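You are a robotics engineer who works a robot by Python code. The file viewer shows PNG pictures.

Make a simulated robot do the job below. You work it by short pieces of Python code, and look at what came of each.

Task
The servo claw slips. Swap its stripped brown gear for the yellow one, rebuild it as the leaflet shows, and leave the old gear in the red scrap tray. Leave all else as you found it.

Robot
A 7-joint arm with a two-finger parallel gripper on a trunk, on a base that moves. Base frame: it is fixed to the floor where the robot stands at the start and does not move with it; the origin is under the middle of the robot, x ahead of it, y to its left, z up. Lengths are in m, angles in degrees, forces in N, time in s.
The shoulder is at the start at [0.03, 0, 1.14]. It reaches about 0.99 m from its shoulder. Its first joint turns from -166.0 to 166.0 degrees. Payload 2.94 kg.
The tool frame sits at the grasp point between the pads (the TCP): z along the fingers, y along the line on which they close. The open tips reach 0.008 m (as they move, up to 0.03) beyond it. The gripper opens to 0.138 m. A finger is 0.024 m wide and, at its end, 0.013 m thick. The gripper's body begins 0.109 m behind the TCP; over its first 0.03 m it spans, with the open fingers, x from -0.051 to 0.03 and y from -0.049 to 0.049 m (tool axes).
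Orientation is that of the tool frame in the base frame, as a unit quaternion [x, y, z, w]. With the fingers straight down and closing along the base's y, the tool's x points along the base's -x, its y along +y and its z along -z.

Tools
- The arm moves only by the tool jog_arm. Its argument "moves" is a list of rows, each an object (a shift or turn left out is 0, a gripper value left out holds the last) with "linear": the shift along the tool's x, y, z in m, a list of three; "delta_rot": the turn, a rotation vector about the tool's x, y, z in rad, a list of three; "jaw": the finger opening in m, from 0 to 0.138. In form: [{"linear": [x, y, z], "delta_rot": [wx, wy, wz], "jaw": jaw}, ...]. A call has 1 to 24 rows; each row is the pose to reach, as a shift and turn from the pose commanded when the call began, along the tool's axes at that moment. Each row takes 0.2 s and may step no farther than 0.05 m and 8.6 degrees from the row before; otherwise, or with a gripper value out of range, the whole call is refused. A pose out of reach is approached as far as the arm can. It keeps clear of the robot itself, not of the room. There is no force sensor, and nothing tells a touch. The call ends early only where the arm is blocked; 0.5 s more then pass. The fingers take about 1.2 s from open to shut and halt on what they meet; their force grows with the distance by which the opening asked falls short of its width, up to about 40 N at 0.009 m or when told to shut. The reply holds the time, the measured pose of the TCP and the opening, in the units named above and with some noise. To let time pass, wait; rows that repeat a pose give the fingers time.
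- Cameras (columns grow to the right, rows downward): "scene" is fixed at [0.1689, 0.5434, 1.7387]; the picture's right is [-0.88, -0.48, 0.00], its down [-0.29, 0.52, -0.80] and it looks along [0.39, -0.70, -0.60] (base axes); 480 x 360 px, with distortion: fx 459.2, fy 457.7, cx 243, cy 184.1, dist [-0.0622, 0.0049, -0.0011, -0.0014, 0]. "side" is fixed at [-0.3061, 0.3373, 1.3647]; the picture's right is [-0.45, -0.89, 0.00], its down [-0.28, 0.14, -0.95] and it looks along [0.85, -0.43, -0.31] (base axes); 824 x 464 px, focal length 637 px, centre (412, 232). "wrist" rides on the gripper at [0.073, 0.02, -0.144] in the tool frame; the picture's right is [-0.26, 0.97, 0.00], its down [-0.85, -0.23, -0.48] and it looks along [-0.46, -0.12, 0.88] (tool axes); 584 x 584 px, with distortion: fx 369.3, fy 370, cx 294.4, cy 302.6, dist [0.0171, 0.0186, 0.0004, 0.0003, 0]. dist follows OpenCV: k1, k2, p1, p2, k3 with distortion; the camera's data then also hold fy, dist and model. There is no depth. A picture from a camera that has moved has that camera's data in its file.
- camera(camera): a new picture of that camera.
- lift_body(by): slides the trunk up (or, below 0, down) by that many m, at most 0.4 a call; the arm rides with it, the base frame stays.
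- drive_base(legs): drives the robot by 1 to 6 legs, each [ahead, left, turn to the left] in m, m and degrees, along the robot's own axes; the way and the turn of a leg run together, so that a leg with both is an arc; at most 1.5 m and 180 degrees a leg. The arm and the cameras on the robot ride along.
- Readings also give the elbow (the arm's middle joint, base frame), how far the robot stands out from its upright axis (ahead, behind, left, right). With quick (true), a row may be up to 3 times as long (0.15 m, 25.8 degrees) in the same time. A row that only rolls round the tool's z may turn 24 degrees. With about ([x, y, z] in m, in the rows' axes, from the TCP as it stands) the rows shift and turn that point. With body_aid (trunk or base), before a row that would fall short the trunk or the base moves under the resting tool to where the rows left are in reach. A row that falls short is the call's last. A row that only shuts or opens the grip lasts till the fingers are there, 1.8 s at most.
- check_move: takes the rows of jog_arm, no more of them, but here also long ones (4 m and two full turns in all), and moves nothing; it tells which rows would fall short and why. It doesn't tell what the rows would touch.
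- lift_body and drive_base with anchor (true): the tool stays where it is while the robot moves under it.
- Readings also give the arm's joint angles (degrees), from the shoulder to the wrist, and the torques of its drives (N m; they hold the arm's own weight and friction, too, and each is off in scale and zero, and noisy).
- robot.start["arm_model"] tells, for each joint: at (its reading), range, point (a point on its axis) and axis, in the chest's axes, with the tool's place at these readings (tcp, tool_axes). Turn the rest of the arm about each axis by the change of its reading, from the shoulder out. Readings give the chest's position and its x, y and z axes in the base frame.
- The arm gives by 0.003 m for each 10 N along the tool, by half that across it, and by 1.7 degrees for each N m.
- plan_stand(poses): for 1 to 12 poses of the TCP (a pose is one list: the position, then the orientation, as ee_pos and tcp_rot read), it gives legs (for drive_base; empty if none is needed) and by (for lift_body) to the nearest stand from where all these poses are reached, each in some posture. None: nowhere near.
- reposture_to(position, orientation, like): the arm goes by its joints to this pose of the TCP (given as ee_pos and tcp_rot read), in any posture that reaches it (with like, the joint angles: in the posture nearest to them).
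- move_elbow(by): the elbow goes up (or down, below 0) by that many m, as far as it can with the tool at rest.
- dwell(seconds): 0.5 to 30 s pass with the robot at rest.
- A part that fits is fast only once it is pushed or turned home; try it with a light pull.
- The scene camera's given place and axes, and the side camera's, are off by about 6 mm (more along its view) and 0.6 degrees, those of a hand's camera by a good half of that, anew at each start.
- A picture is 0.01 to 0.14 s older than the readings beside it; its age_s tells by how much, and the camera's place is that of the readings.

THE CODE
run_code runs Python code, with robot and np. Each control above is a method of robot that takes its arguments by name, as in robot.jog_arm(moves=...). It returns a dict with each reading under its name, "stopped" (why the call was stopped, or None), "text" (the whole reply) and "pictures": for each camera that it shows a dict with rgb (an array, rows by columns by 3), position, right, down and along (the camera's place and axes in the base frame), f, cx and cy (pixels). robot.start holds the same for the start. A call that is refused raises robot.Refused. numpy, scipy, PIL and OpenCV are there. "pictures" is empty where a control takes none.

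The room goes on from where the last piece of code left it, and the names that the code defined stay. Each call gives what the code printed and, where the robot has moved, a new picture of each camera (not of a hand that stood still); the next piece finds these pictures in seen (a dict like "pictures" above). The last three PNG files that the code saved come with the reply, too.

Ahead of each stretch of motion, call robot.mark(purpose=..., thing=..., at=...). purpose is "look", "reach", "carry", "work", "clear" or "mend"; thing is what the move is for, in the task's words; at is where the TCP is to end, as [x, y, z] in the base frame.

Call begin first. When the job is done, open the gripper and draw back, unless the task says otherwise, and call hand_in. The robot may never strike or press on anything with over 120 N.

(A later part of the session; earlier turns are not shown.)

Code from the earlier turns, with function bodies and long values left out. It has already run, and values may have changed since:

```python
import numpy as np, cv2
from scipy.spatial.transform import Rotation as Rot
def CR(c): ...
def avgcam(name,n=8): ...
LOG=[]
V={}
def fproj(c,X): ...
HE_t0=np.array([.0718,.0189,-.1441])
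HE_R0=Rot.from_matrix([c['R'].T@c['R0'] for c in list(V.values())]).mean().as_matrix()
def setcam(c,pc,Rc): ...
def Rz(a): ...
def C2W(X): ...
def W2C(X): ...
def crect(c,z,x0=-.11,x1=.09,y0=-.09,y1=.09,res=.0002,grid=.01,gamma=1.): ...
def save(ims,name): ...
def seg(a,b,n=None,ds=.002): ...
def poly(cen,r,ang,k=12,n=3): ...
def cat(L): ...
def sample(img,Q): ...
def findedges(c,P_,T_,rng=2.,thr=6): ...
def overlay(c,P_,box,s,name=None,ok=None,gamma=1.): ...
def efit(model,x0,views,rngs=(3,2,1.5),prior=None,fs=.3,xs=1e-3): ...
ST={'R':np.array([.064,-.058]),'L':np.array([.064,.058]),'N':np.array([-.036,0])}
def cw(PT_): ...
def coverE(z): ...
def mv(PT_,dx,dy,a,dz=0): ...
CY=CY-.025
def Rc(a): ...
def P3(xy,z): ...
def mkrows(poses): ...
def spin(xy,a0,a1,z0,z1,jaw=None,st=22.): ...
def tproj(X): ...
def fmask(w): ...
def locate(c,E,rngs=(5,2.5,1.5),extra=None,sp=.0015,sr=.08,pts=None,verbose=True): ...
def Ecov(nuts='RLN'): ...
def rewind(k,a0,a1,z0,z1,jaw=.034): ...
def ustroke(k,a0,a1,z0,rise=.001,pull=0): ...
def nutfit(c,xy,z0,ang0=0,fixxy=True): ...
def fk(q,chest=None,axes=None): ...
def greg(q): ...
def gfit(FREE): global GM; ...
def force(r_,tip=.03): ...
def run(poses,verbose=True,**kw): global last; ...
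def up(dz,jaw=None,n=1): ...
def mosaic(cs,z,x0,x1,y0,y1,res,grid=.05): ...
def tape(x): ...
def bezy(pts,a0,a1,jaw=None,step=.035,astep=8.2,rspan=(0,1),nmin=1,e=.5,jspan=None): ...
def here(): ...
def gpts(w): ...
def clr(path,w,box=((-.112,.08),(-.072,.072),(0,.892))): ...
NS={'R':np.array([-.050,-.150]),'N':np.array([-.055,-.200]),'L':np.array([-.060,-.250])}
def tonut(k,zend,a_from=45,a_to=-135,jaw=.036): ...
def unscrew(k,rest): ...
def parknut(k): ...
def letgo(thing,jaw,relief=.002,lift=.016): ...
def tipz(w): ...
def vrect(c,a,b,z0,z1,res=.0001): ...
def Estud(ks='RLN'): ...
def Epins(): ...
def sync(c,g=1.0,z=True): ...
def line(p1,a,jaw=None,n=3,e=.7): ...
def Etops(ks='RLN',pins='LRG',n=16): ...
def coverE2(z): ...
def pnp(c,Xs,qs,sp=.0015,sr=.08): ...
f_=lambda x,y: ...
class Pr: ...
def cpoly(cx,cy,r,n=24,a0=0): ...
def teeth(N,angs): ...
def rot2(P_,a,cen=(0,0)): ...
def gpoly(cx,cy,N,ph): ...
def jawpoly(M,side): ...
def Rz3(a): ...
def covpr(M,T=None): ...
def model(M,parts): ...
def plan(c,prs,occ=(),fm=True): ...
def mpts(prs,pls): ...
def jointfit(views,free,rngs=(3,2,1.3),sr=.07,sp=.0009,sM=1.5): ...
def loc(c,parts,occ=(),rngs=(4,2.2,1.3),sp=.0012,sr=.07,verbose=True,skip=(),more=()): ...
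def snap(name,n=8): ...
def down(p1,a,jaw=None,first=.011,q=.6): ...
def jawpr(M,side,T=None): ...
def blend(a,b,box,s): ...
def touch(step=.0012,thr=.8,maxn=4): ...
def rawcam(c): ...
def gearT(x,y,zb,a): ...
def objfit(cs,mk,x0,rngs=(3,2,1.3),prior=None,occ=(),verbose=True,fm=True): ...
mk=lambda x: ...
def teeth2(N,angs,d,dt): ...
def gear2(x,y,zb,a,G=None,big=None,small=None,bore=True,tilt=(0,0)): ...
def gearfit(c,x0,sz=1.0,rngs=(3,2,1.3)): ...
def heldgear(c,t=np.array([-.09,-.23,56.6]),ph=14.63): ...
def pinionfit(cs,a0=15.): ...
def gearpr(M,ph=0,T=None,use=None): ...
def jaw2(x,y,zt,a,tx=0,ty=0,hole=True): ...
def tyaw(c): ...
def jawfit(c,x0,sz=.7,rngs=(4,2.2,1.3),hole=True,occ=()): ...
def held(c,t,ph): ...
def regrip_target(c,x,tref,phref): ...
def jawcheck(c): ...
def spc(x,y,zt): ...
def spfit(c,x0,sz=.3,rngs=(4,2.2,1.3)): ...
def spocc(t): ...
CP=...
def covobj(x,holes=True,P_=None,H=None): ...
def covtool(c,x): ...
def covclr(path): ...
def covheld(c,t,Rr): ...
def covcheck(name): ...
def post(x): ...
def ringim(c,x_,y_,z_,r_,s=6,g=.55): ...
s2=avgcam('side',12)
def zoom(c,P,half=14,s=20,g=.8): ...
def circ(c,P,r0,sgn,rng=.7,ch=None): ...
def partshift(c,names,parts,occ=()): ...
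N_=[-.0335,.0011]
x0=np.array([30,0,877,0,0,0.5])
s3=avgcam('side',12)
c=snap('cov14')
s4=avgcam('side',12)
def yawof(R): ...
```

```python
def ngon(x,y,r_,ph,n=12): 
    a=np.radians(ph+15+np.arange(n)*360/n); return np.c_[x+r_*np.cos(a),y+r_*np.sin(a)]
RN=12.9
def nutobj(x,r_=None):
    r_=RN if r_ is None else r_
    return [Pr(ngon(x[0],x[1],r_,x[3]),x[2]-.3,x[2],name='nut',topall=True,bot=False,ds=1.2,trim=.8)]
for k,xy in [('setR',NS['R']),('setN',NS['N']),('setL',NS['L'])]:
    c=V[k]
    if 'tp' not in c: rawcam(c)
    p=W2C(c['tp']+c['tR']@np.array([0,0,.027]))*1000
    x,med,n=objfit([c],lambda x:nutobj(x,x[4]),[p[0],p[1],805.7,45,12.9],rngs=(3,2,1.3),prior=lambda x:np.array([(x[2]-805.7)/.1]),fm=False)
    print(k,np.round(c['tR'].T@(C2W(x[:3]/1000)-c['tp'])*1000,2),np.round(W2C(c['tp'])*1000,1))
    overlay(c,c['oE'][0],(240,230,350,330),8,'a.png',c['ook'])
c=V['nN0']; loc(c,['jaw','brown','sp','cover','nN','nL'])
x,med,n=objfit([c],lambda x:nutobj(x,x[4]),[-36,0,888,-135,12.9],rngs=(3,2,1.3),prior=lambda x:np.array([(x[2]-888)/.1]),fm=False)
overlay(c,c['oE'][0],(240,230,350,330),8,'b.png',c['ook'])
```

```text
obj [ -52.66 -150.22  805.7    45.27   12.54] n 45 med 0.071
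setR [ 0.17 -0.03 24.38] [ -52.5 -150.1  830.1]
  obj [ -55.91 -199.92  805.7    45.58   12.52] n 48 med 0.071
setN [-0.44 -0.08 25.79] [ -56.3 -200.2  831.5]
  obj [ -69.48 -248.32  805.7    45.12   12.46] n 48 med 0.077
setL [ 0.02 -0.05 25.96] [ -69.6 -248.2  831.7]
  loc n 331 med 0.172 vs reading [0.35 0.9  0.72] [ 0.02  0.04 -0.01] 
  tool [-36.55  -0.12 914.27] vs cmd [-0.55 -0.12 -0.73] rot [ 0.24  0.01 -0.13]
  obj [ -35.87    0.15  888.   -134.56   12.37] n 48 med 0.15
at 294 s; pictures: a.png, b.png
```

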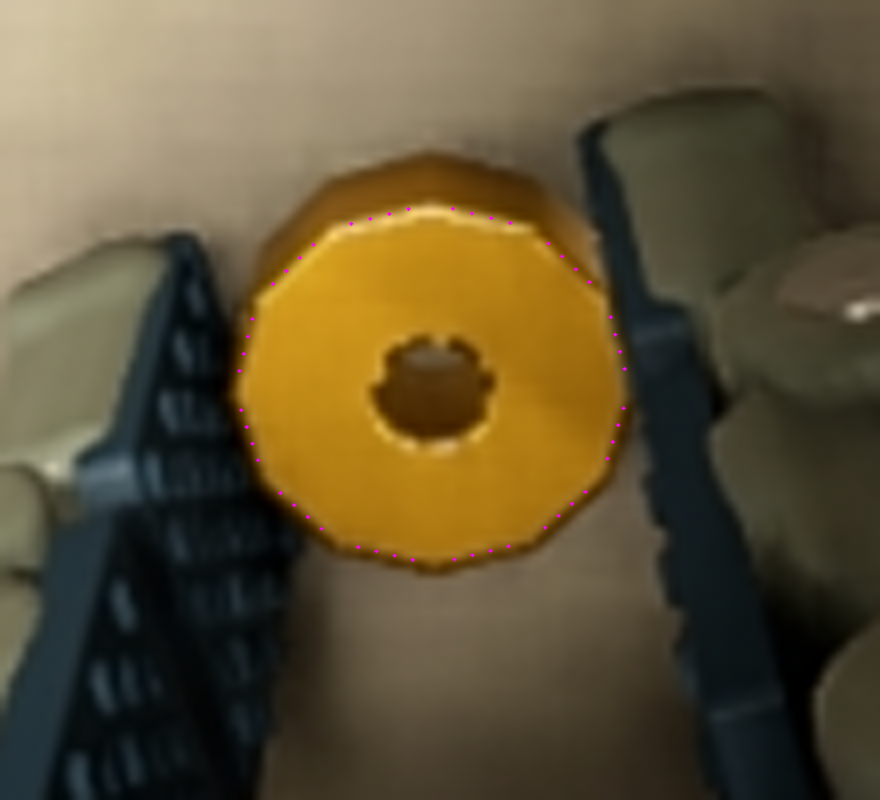

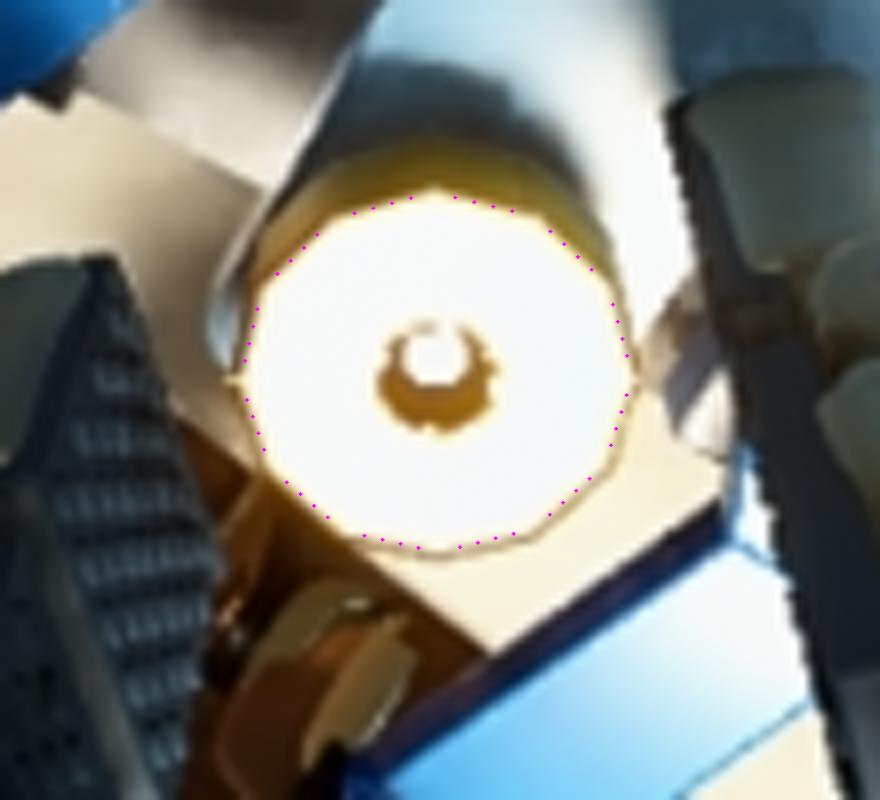

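```python
RN=12.45
NP={'R':np.array([-.0522,-.1503]),'N':np.array([-.0559,-.1999]),'L':np.array([-.0695,-.2483])}
c=V['cov14']
for k in 'RN': objfit([c],nutobj,[*NP[k]*1000,805.7,45],rngs=(4,2,1.3),prior=lambda x:np.array([(x[2]-805.7)/.1]),fm=False)
h=here(); k='R'
lift=[(P3(h[:2],.914),Rc(0),None),(P3(h[:2],.926),Rc(0),None)]
path=bezy([[*h[:2],.926],[*h[:2],.96],[-.045,-.08,.98],[*NP[k],.96],[*NP[k],.90],[*NP[k],.856]],0,135,.037,astep=8.4,rspan=(0,1))
path+=[(P3(NP[k],.851),Rc(135),.037),(P3(NP[k],.850),Rc(135),.037)]
print(len(path),clr(path,.037,box=((-.112,.08),(-.072,.072),(0,.885))))
robot.mark(purpose='clear',thing='light-blue cover',at=[float(a) for a in P3(h[:2],.926)])
ok=clr(path,.037,box=((-.112,.08),(-.072,.072),(0,.885))).min()>6
assert ok
r=run(lift)
robot.mark(purpose='reach',thing='brass thumb nut',at=[float(a) for a in P3(NP[k],.832)])
r=run(path)
def nutsee(name,k):
    c=snap(name); rawcam(c)
    x,med,n=objfit([c],nutobj,[*NP[k]*1000,805.7,45],rngs=(5,3,2,1.3),prior=lambda x:np.array([(x[2]-805.7)/.15]),fm=False)
    t=c['tR'].T@(C2W(x[:3]/1000)-c['tp'])*1000
    print('  tool',np.round(W2C(c['tp'])*1000,2),'yaw',round(tyaw(c),2),'nut in tool',np.round(t,2))
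    overlay(c,c['oE'][0],(220,190,370,340),6,'a.png',c['ook']); return c,x,t
c,x,t=nutsee('pR0','R')
```

```text
obj [ -49.89 -150.78  805.7    43.56] n 32 med 0.269
  obj [ -54.26 -200.43  805.7    46.45] n 16 med 0.13
19 [12 20 27 32 36 37 37 34 32 38 49 55 52 48 44 41 38 38 38]
#127 t 294.4 cmd [-33.5   1.1 926. ] err [-1.5  0.6  0.3] rerr [ 0.18 -0.18  0.1 ] w 0.0119 F [-0.1  0.1 -1.2] M [ 0.01 -0.06  0.01] q3,7 22.1 51.8 
#128 t 298.5 cmd [ -52.2 -150.3  850. ] err [ 1.2 -0.1 -0.4] rerr [ 0.07  0.09 -0.11] w 0.037 F [ 0.1  0.4 -0.4] M [-0.   -0.03  0.05] q3,7 43.3 -69.4 
  obj [ -51.06 -152.38  805.7    44.6 ] n 40 med 0.126
  tool [ -52.23 -151.8   849.28] yaw 134.88 nut in tool [ 1.34 -0.38 43.58]
at 299 s; pictures: scene, wrist, side, a.png
```

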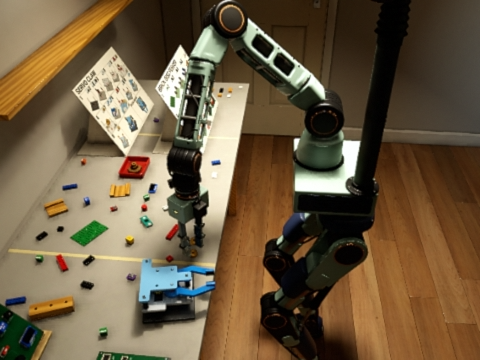

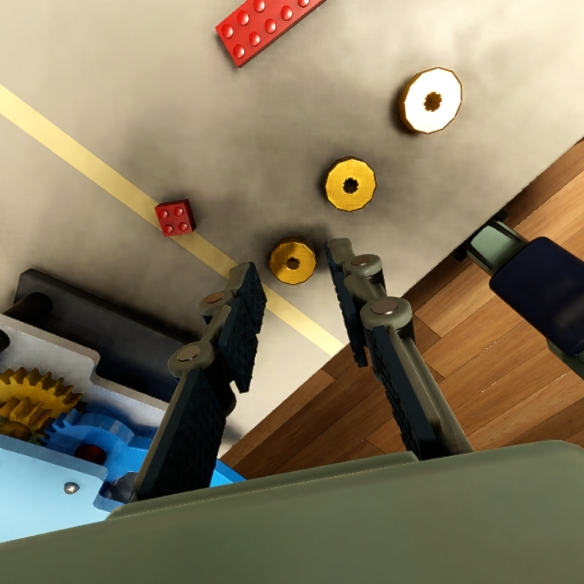

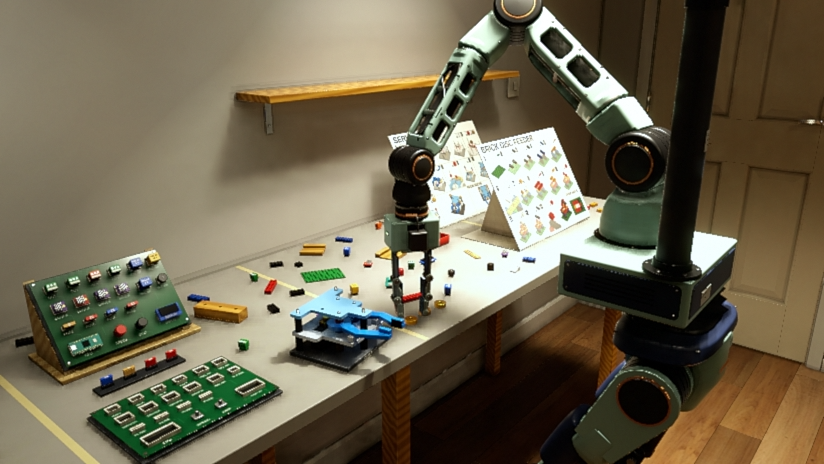

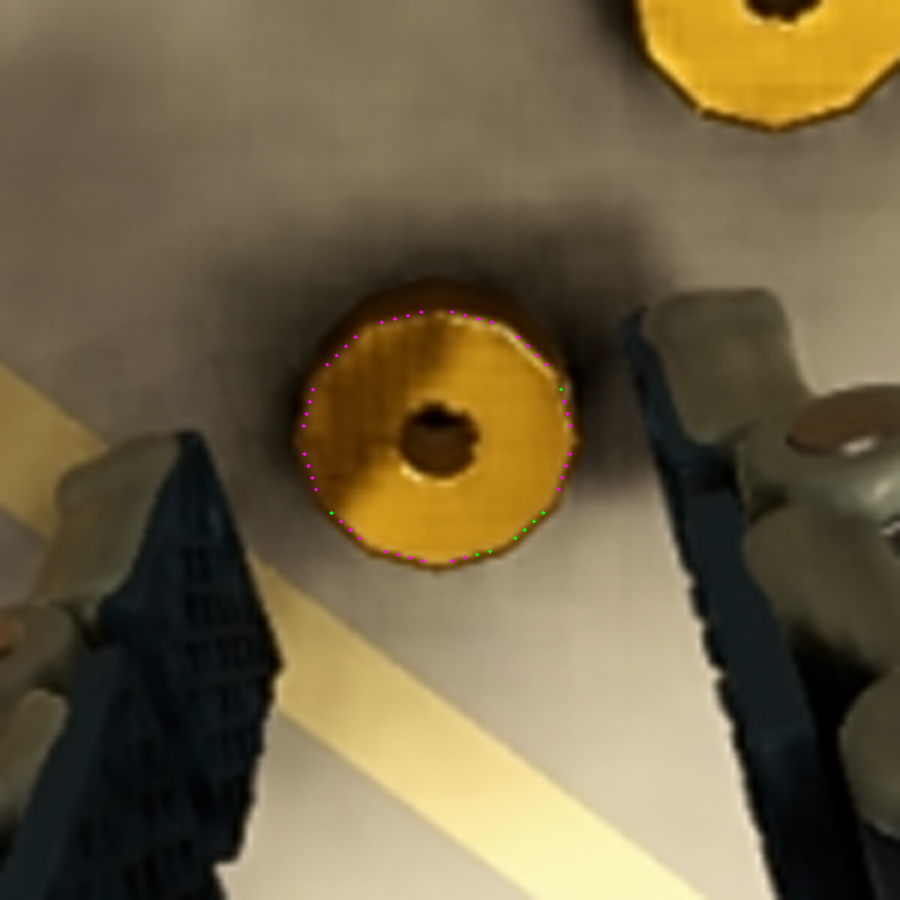

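```python
def nutpick(c,x,k,yaw,z=.8325):
    d=(x[:2]-W2C(c['tp'])[:2]*1000)/1000
    tgt=[*(here()[:2]+d),z]
    r=run(down(tgt,yaw,.037)+[(C2W(tgt),Rc(yaw),.012)])
    return nutsee('p'+k+'1',k)
c,x,tN=nutpick(c,x,'R',135)
```

```text
#129 t 300.0 cmd [ -51.  -150.9  832.5] err [-1.3  0.3  0.3] rerr [ 0.07  0.09 -0.11] w 0.0262 F [-0.   0.3  0.4] M [0.   0.03 0.08] q3,7 40.9 -67.8 
  obj [ -50.08 -150.86  805.71   45.07] n 37 med 0.084
  tool [ -49.75 -151.27  832.59] yaw 134.85 nut in tool [-0.41 -0.06 26.88]
at 300 s; pictures: scene, wrist, side, a.png
```

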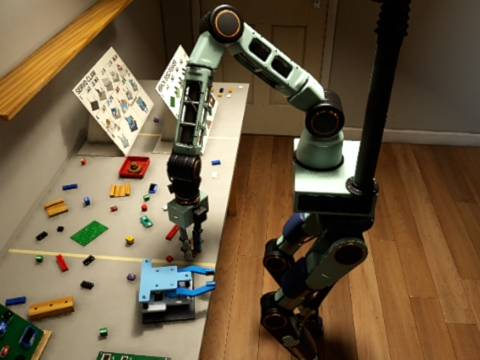

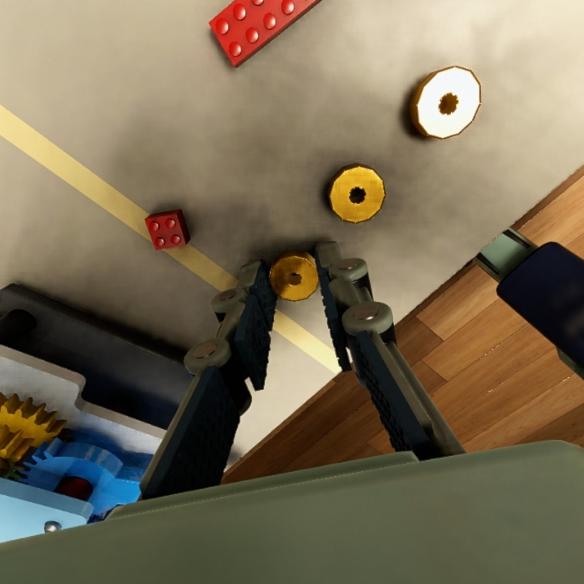

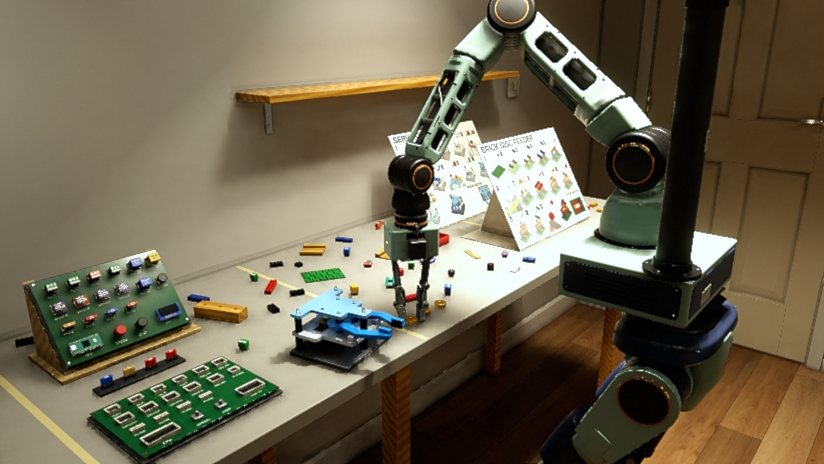

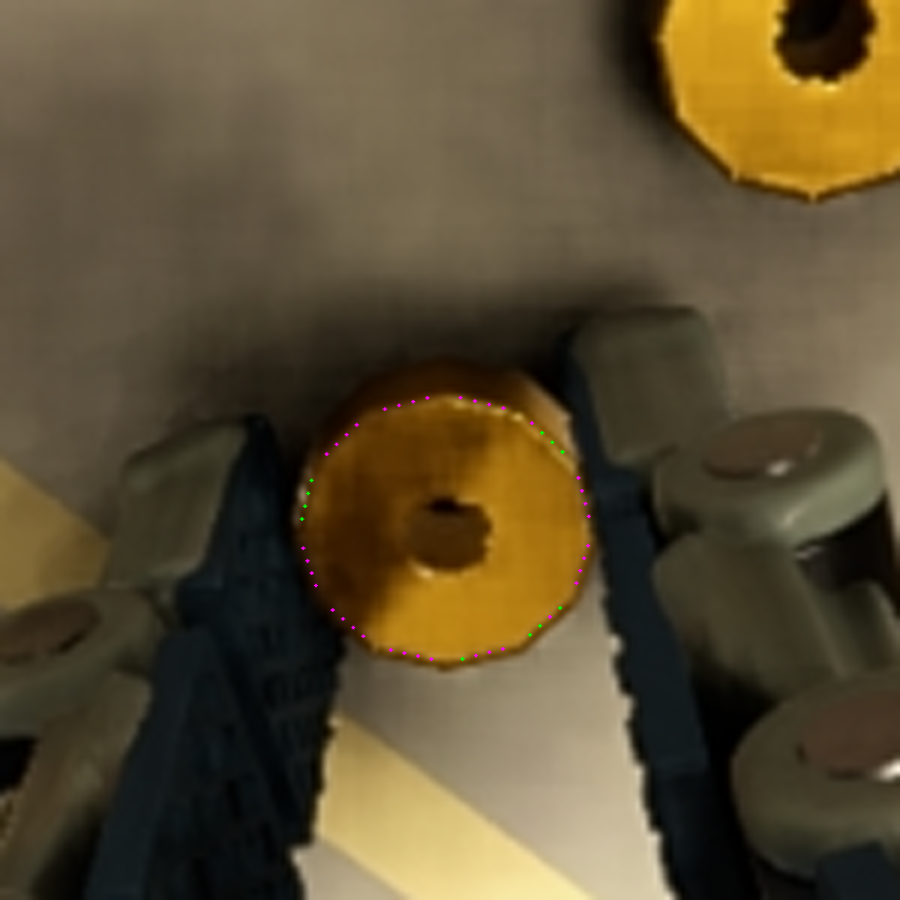

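```python
def nutcarry(k,a0,a1=225,z=.9275):
    h=here(); E=ST[k]+np.array([.0003,.0002])
    path=bezy([h,[h[0],h[1],.90],[h[0],h[1],.985],[*E,.99],[*E,.96],[*E,z+.007]],a0,a1,None,step=.03,astep=8.4,rspan=(.05,.95))
    path+=[(P3(E,z+dz),Rc(a1),None) for dz in (.003,.0012,.0004,0,0)]
    cl=clr(path[:-6],.026,box=((-.112,.08),(-.072,.072),(0,.892))); print(len(path),cl); assert cl.min()>5
    robot.mark(purpose='carry',thing='brass thumb nut',at=[float(a) for a in P3(ST[k],.920)])
    return run(path)
ON=[]
def nutocc(c): 
    p=W2C(c['tp']+c['tR']@tN/1000)*1000; return [Pr(cpoly(p[0],p[1],13.3,12),p[2]-11.5,p[2],False)]
def nutcheck(name,k,inhand=True):
    c=snap(name); loc(c,['jaw','brown','sp','cover']+['n'+j for j in ON],occ=nutocc)
    p=W2C(c['tp']+c['tR']@tN/1000)*1000
    x,med,n=objfit([c],nutobj,[*p,tyaw(c)],rngs=(3,2,1.3),prior=lambda x:np.array([(x[2]-p[2])/.15]),fm=False)
    t=c['tR'].T@(C2W(x[:3]/1000)-c['tp'])*1000; print('  nut in tool',np.round(t,2),'off stud',np.round(x[:2]-ST[k]*1000,2),'phase',round(x[3]-tyaw(c),2))
    overlay(c,np.vstack([c['oE'][0],c['E'][0]]),(0,0,584,520),2,'a.png',np.r_[c['ook'],c['ok']]); return c,x,t
r=nutcarry('R',135)
c,x,t=nutcheck('sR0','R')
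```

```text
17 [41 39 36 35 36 32 34 39 39 32 19]
#130 t 303.5 cmd [ 64.3 -57.8 927.5] err [-0.1 -1.   1. ] rerr [0.23 0.02 0.05] w 0.0262 F [ 0.1  0.2 -0. ] M [-0.02  0.02  0.06] q3,7 64.0 -162.4 
  loc n 309 med 0.16 vs reading [-0.85 -0.34 -0.47] [-0.05 -0.02 -0.09] 
  tool [ 65.74 -57.5  927.63] vs cmd [1.44 0.3  0.13] rot [0.13 0.12 0.14]
  obj [  65.23  -57.82  900.73 -136.99] n 48 med 0.211
  nut in tool [-0.59 -0.06 26.89] off stud [1.23 0.18] phase -2.13
at 304 s; pictures: scene, wrist, side, a.png
```

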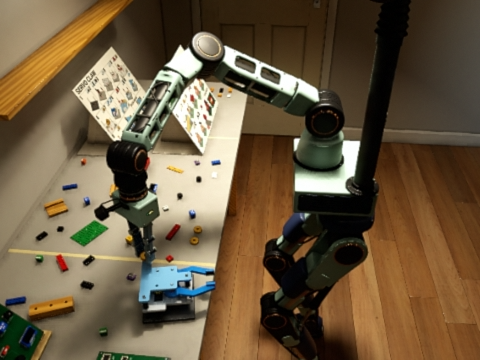

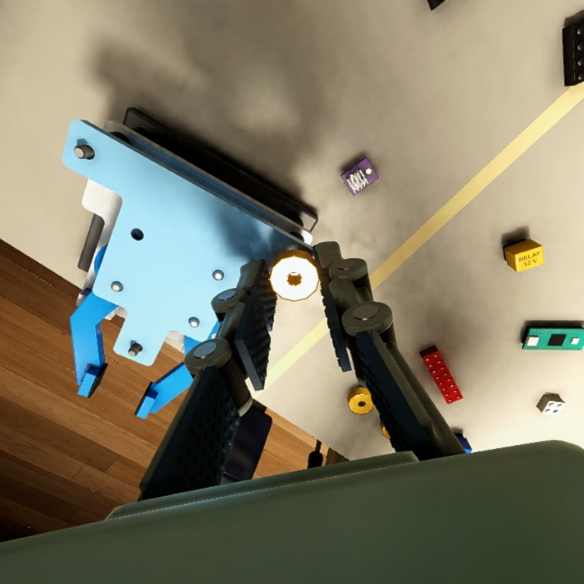

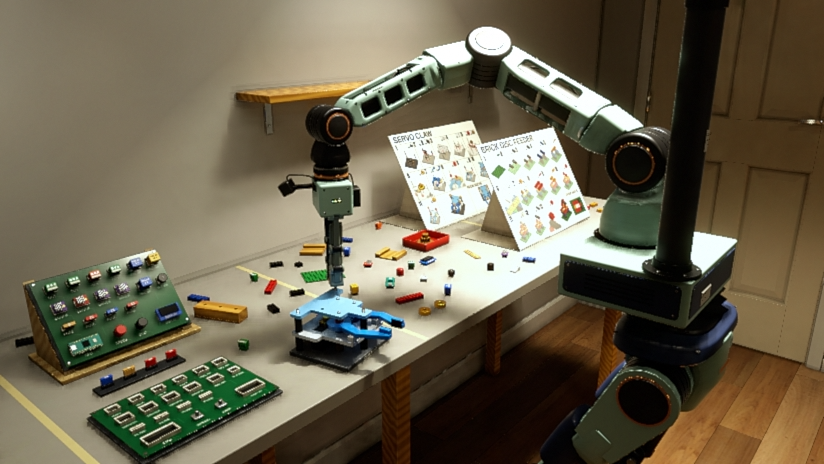

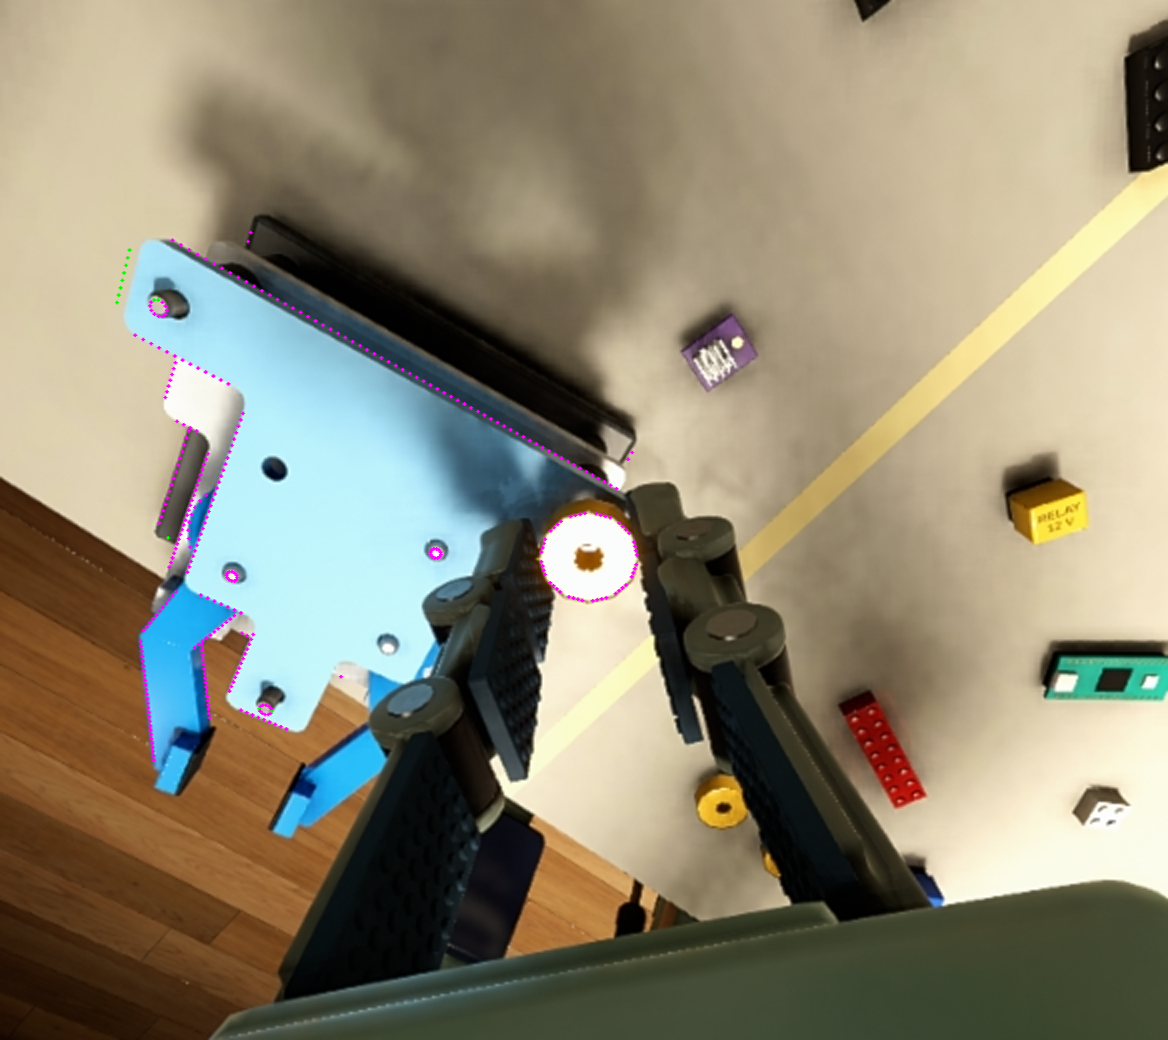

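```python
CP[:,1]=np.where(np.abs(CP[:,1])==70,np.sign(CP[:,1])*68,CP[:,1])
x0=np.array([30,0,876.8,0,0,0.])
for kk in ['sR0']:
    objfit([V[kk]],lambda x:covobj(x,False),x0,rngs=(2,1.3),prior=lambda x:(x[4:6]-x0[4:6])/2.,occ=nutocc(V[kk]))
E=np.array([.0632,-.0580])
r=run([(P3(E,z),Rc(225),None) for z in (.926,.9245,.923,.9215,.9205,.9205)])
c,x,t=nutcheck('sR1','R')
```

```text
obj [ 29.87   0.04 876.26  -0.04   0.2    0.32] n 141 med 0.061
#131 t 304.8 cmd [ 63.2 -58.  920.5] err [-1.4  0.1  1.6] rerr [0.34 0.03 0.05] w 0.0262 F [ 0.2  0.2 -0.5] M [-0.03 -0.01  0.03] q3,7 63.5 -162.0 
  loc n 268 med 0.184 vs reading [2.15 0.72 1.58] [-0.08  0.05 -0.06] 
  tool [ 67.16 -57.89 923.1 ] vs cmd [3.96 0.11 2.6 ] rot [0.14 0.12 0.1 ]
  obj [  66.64  -58.18  896.2  -131.61] n 48 med 0.214
  nut in tool [-0.58 -0.08 26.89] off stud [ 2.64 -0.18] phase 3.28
at 305 s; pictures: scene, wrist, side, a.png
```

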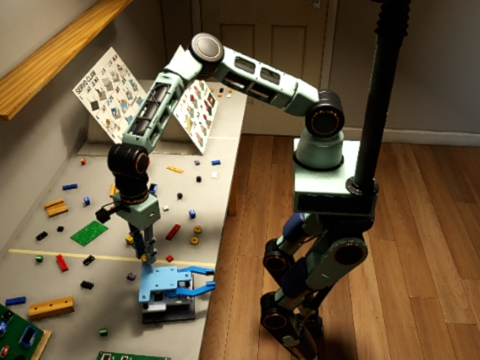

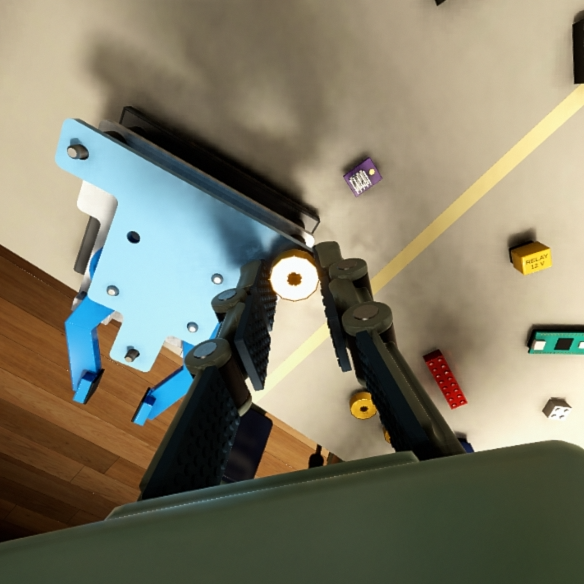

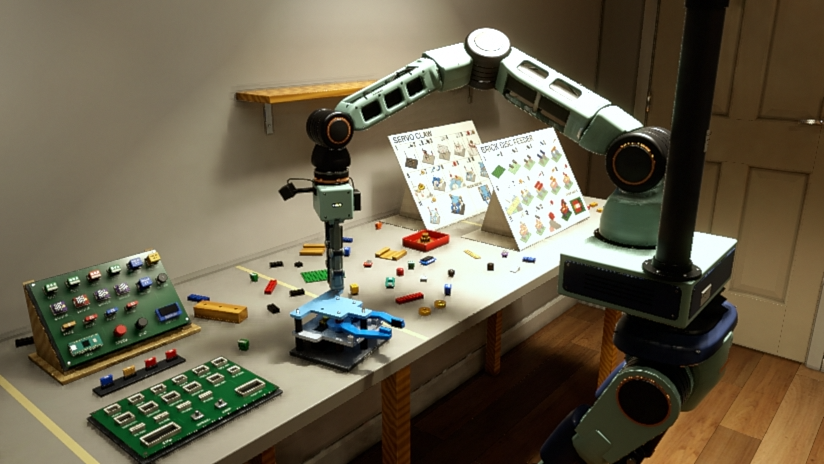

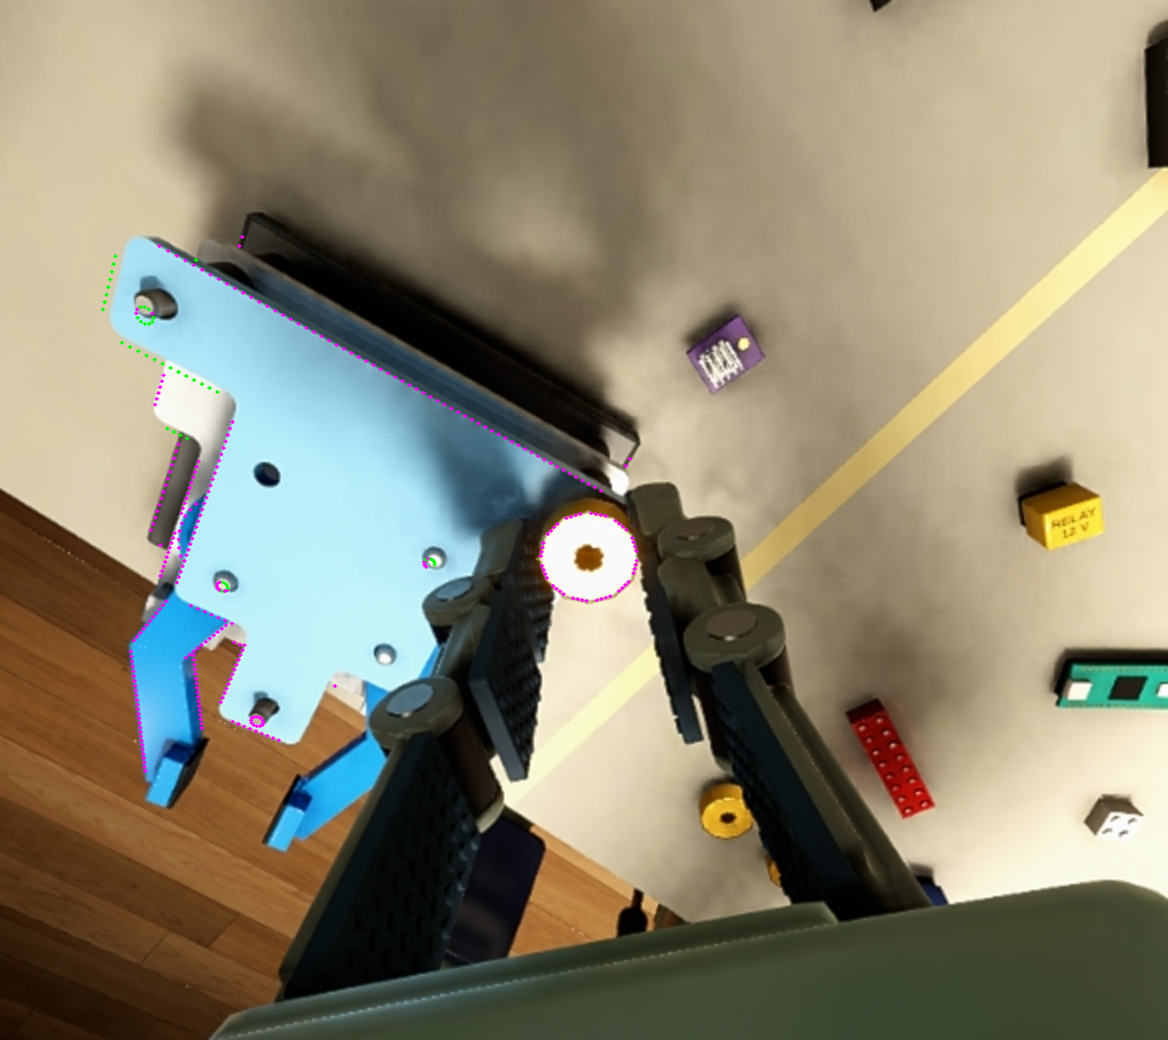

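```python
def covpr(M,T=None): return [Pr(CP,M['zc']-6,M['zc'],bot=True,name='cover',trim=4.5,T=T)]
def loc2(c,parts,occ=(),verbose=True):
    if 'pos0' not in c: c['pos0']=c['position'].copy(); c['R0']=CR(c)
    R0=c['R0']@HE_R0.T; p0=c['pos0']-R0@HE_t0+locate.off; off0=locate.off.copy(); best=None
    starts=[np.zeros(3),c['cp']-p0]+[c['cp']-p0+Rz(CY)@np.array(d)/1000 for d in [(1.5,0,0),(-1.5,0,0),(0,1.5,0),(0,-1.5,0)]]
    for d in starts:
        locate.off=off0+d
        try: loc(c,parts,occ=occ,rngs=(2.5,1.8,1.3),verbose=False)
        finally: locate.off=off0
        E=c['E']; tq,n,ok,st=findedges(c,E[0],E[1],1.3); res=np.abs(((fproj(c,E[0])-tq)*n).sum(1))
        sc=np.exp(-(res[ok]/.4)**2).sum()
        if best is None or sc>best[0]: best=(sc,c['position'].copy(),CR(c).copy(),c['ok'],c['E'],np.median(res[ok]))
    setcam(c,best[1],best[2]); c['ok']=best[3]; c['E']=best[4]
    c['err']=c['tp']-c['cp']; c['rerr']=Rot.from_matrix(c['tR']@c['cR'].T).as_rotvec(degrees=True)
    if verbose: print('  loc2 score %.0f/%d med %.3f'%(best[0],len(c['ok']),best[5]),'tool',np.round(W2C(c['tp'])*1000,2),'vs cmd',np.round(c['err']@Rz(CY)*1000,2),'rot',np.round(c['rerr']@Rz(CY),2))
    return c
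def nutcheck(name,k,new=True,zfree=False,ph0=0,z0=None):
    c=snap(name) if new else V[name]; loc2(c,['jaw','brown','sp','cover']+['n'+j for j in ON],occ=nutocc)
    p=W2C(c['tp']+c['tR']@tN/1000)*1000
    if zfree:
        sx=ST[k]*1000+[.2,.1]
        x,med,n=objfit([c],nutobj,[*sx,p[2] if z0 is None else z0,tyaw(c)+ph0],rngs=(3,2,1.3),prior=lambda x:(x[:2]-sx)/.1,fm=False)
    else: x,med,n=objfit([c],nutobj,[*p,tyaw(c)+ph0],rngs=(3,2,1.3),prior=lambda x:np.array([(x[2]-p[2])/.15]),fm=False)
    t=c['tR'].T@(C2W(x[:3]/1000)-c['tp'])*1000; print('  nut in tool',np.round(t,2),'off stud',np.round(x[:2]-ST[k]*1000,2),'phase',round(x[3]-tyaw(c),2))
    overlay(c,np.vstack([c['oE'][0],c['E'][0]]),(0,0,584,520),2,'a.png',np.r_[c['ook'],c['ok']]); return c,x,t
nutcheck('sR0','R',False); c,x,t=nutcheck('sR1','R',False)
```

```text
loc2 score 235/322 med 0.175 tool [ 65.78 -57.54 927.78] vs cmd [1.48 0.26 0.28] rot [0.14 0.1  0.15]
  obj [  65.27  -57.85  900.89 -136.96] n 48 med 0.211
  nut in tool [-0.59 -0.06 26.89] off stud [1.27 0.15] phase -2.11
  loc2 score 227/312 med 0.175 tool [ 64.64 -57.21 920.76] vs cmd [1.44 0.79 0.26] rot [0.15 0.04 0.1 ]
  obj [  64.18  -57.5   893.86 -131.78] n 48 med 0.165
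  nut in tool [-0.57 -0.06 26.89] off stud [0.18 0.5 ] phase 3.12
at 305 s; pictures: a.png
```

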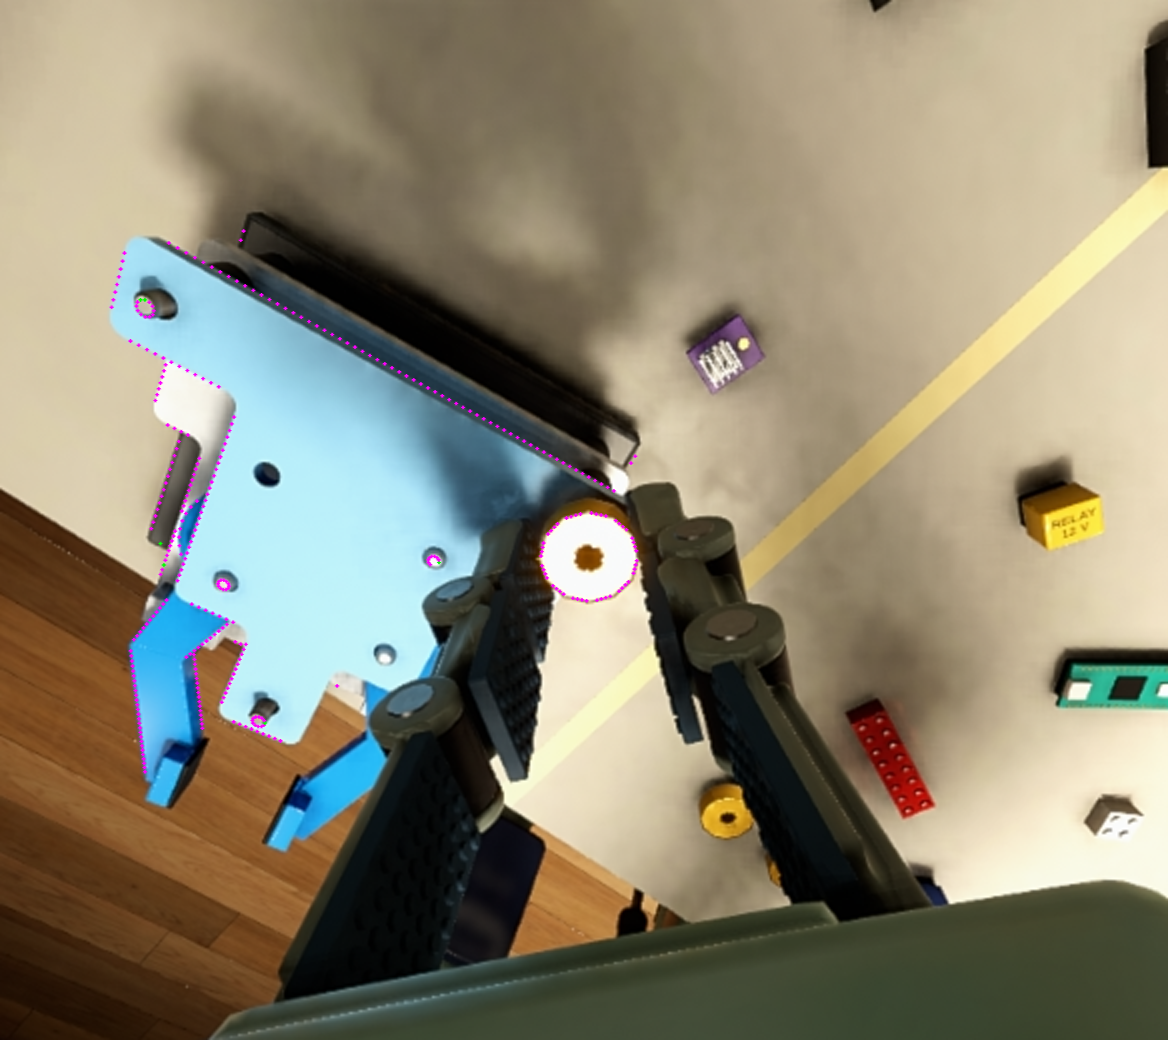

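```python
E=np.array([.0634,-.0582])
r=run([(P3(E,z),Rc(225),None) for z in (.9192,.9178,.9178)])
c,x,t=nutcheck('sR2','R')
```

```text
#132 t 305.5 cmd [ 63.4 -58.2 917.8] err [-0.1  0.4  3.5] rerr [0.34 0.03 0.05] w 0.0262 F [0.5 0.  3. ] M [0.03 0.08 0.11] q3,7 63.3 -162.0 
  loc2 score 227/310 med 0.175 tool [ 64.91 -57.17 919.25] vs cmd [1.51 1.03 1.45] rot [0.28 0.01 0.16]
  obj [  64.52  -57.41  892.35 -137.11] n 48 med 0.184
  nut in tool [-0.53 -0.01 26.89] off stud [0.52 0.59] phase -2.27
at 306 s; pictures: scene, wrist, side, a.png
```

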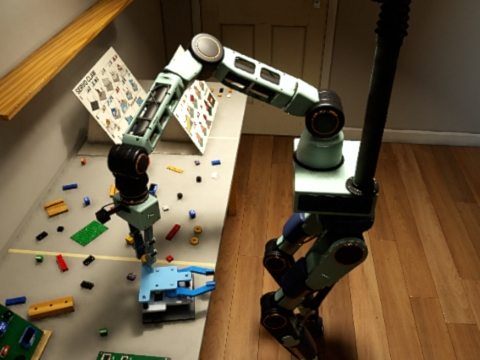

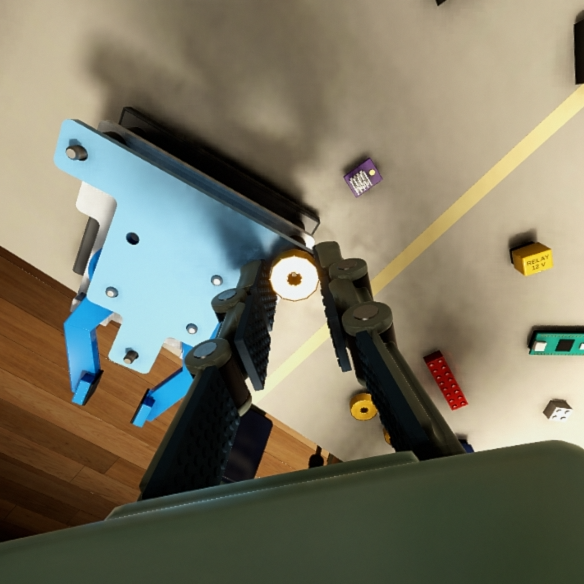

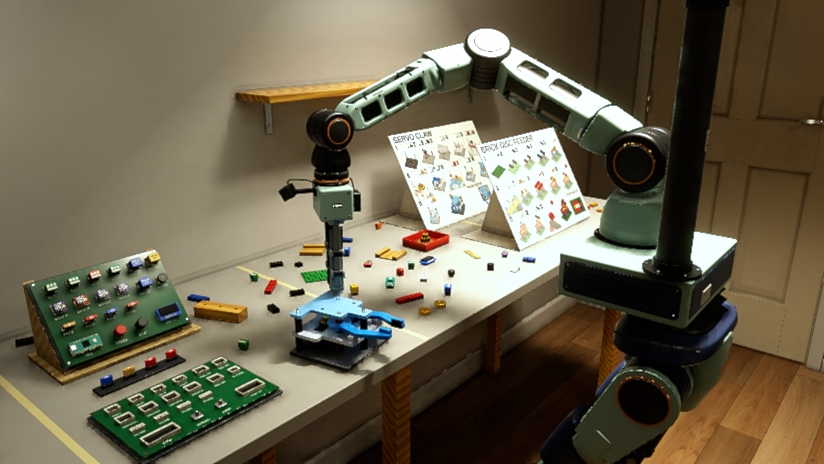

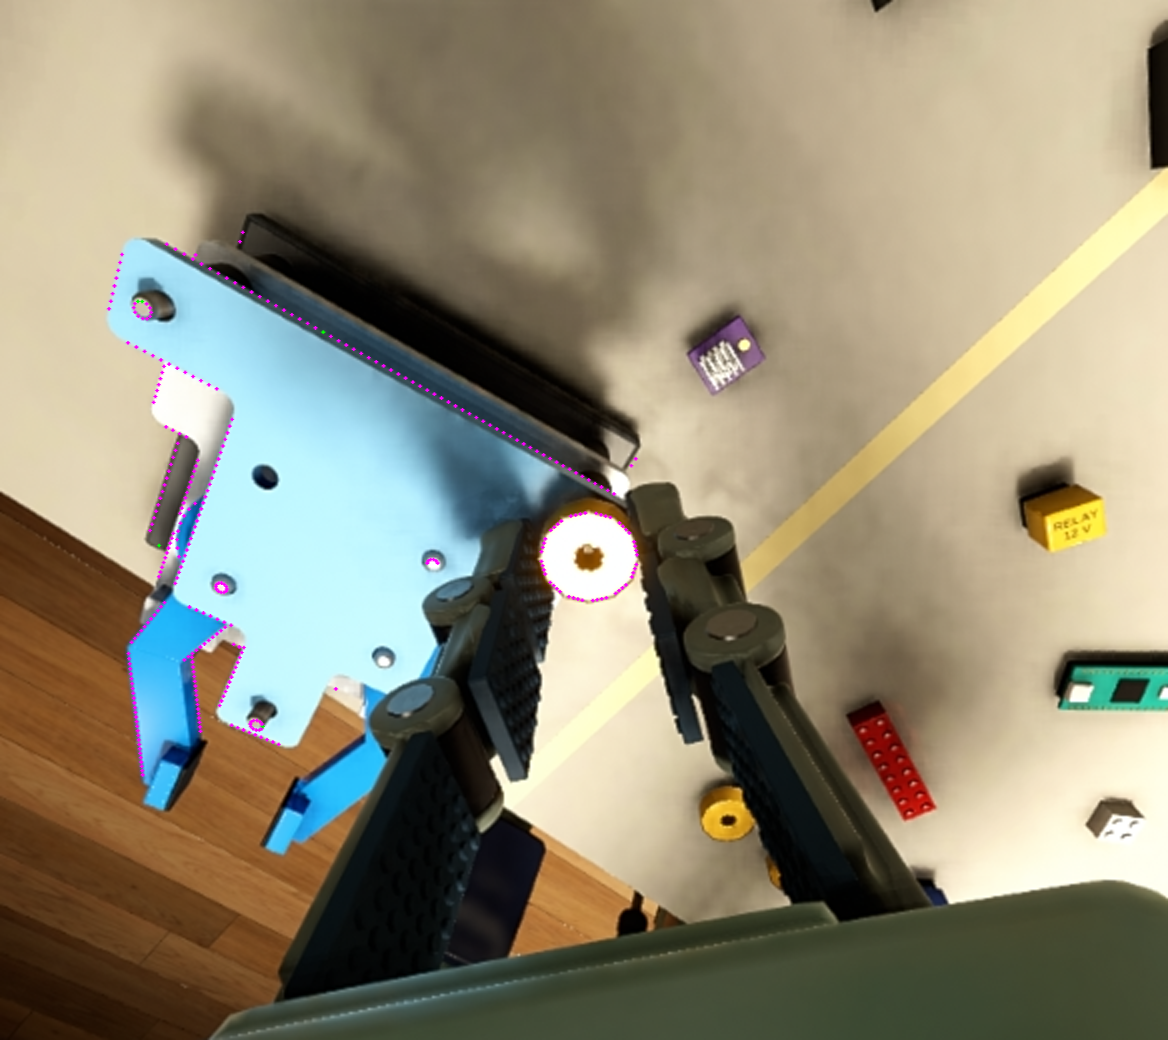

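```python
def toolx(a): return -np.array([np.cos(np.radians(a)),np.sin(np.radians(a))])
def tstroke(k,a0,a1,z0,pitch=.001,e0=(0,0),e1=(0,0),ox=0.,pull=0.,st=23,jaw=.012):
    n=int(np.ceil(abs(a1-a0)/st)); out=[]
    for i in range(1,n+1):
        f=i/n; a=a0+(a1-a0)*f
        xy=ST[k]+np.array(e0)*(1-f)+np.array(e1)*f-ox*toolx(a)
        out.append((P3(xy,z0-pitch*abs(a-a0)/360+pull*np.clip((i-(n-3))/3,0,1)),Rc(a),jaw))
    return out
robot.mark(purpose='work',thing='brass thumb nut',at=[float(a) for a in P3(ST['R'],.915)])
e0=E-ST['R']+(-.0005)*toolx(225); print(e0)
s=tstroke('R',225,-135,.9178,e0=e0,e1=(.0003,.0002),ox=-.0005,pull=.003)
r=run(s+[s[-1]])
c,x,t=nutcheck('sR3','R')
```

```text
[-0.001  -0.0006]
#133 t 309.2 cmd [ 64.7 -57.4 919.8] err [-0.9 -0.4 -0.8] rerr [ 0.12 -0.1  -0.27] w 0.0262 F [-0.1 -2.4 -3.3] M [ 0.07 -0.01  0.01] q3,7 -12.1 155.1 
  loc2 score 211/310 med 0.175 tool [ 64.88 -57.19 918.63] vs cmd [ 0.22  0.25 -1.17] rot [ 0.14 -0.13  0.01]
  obj [  64.57  -57.47  891.74 -131.46] n 48 med 0.234
  nut in tool [-0.51 -0.02 26.89] off stud [0.57 0.53] phase 3.52
at 309 s; pictures: scene, wrist, side, a.png
```

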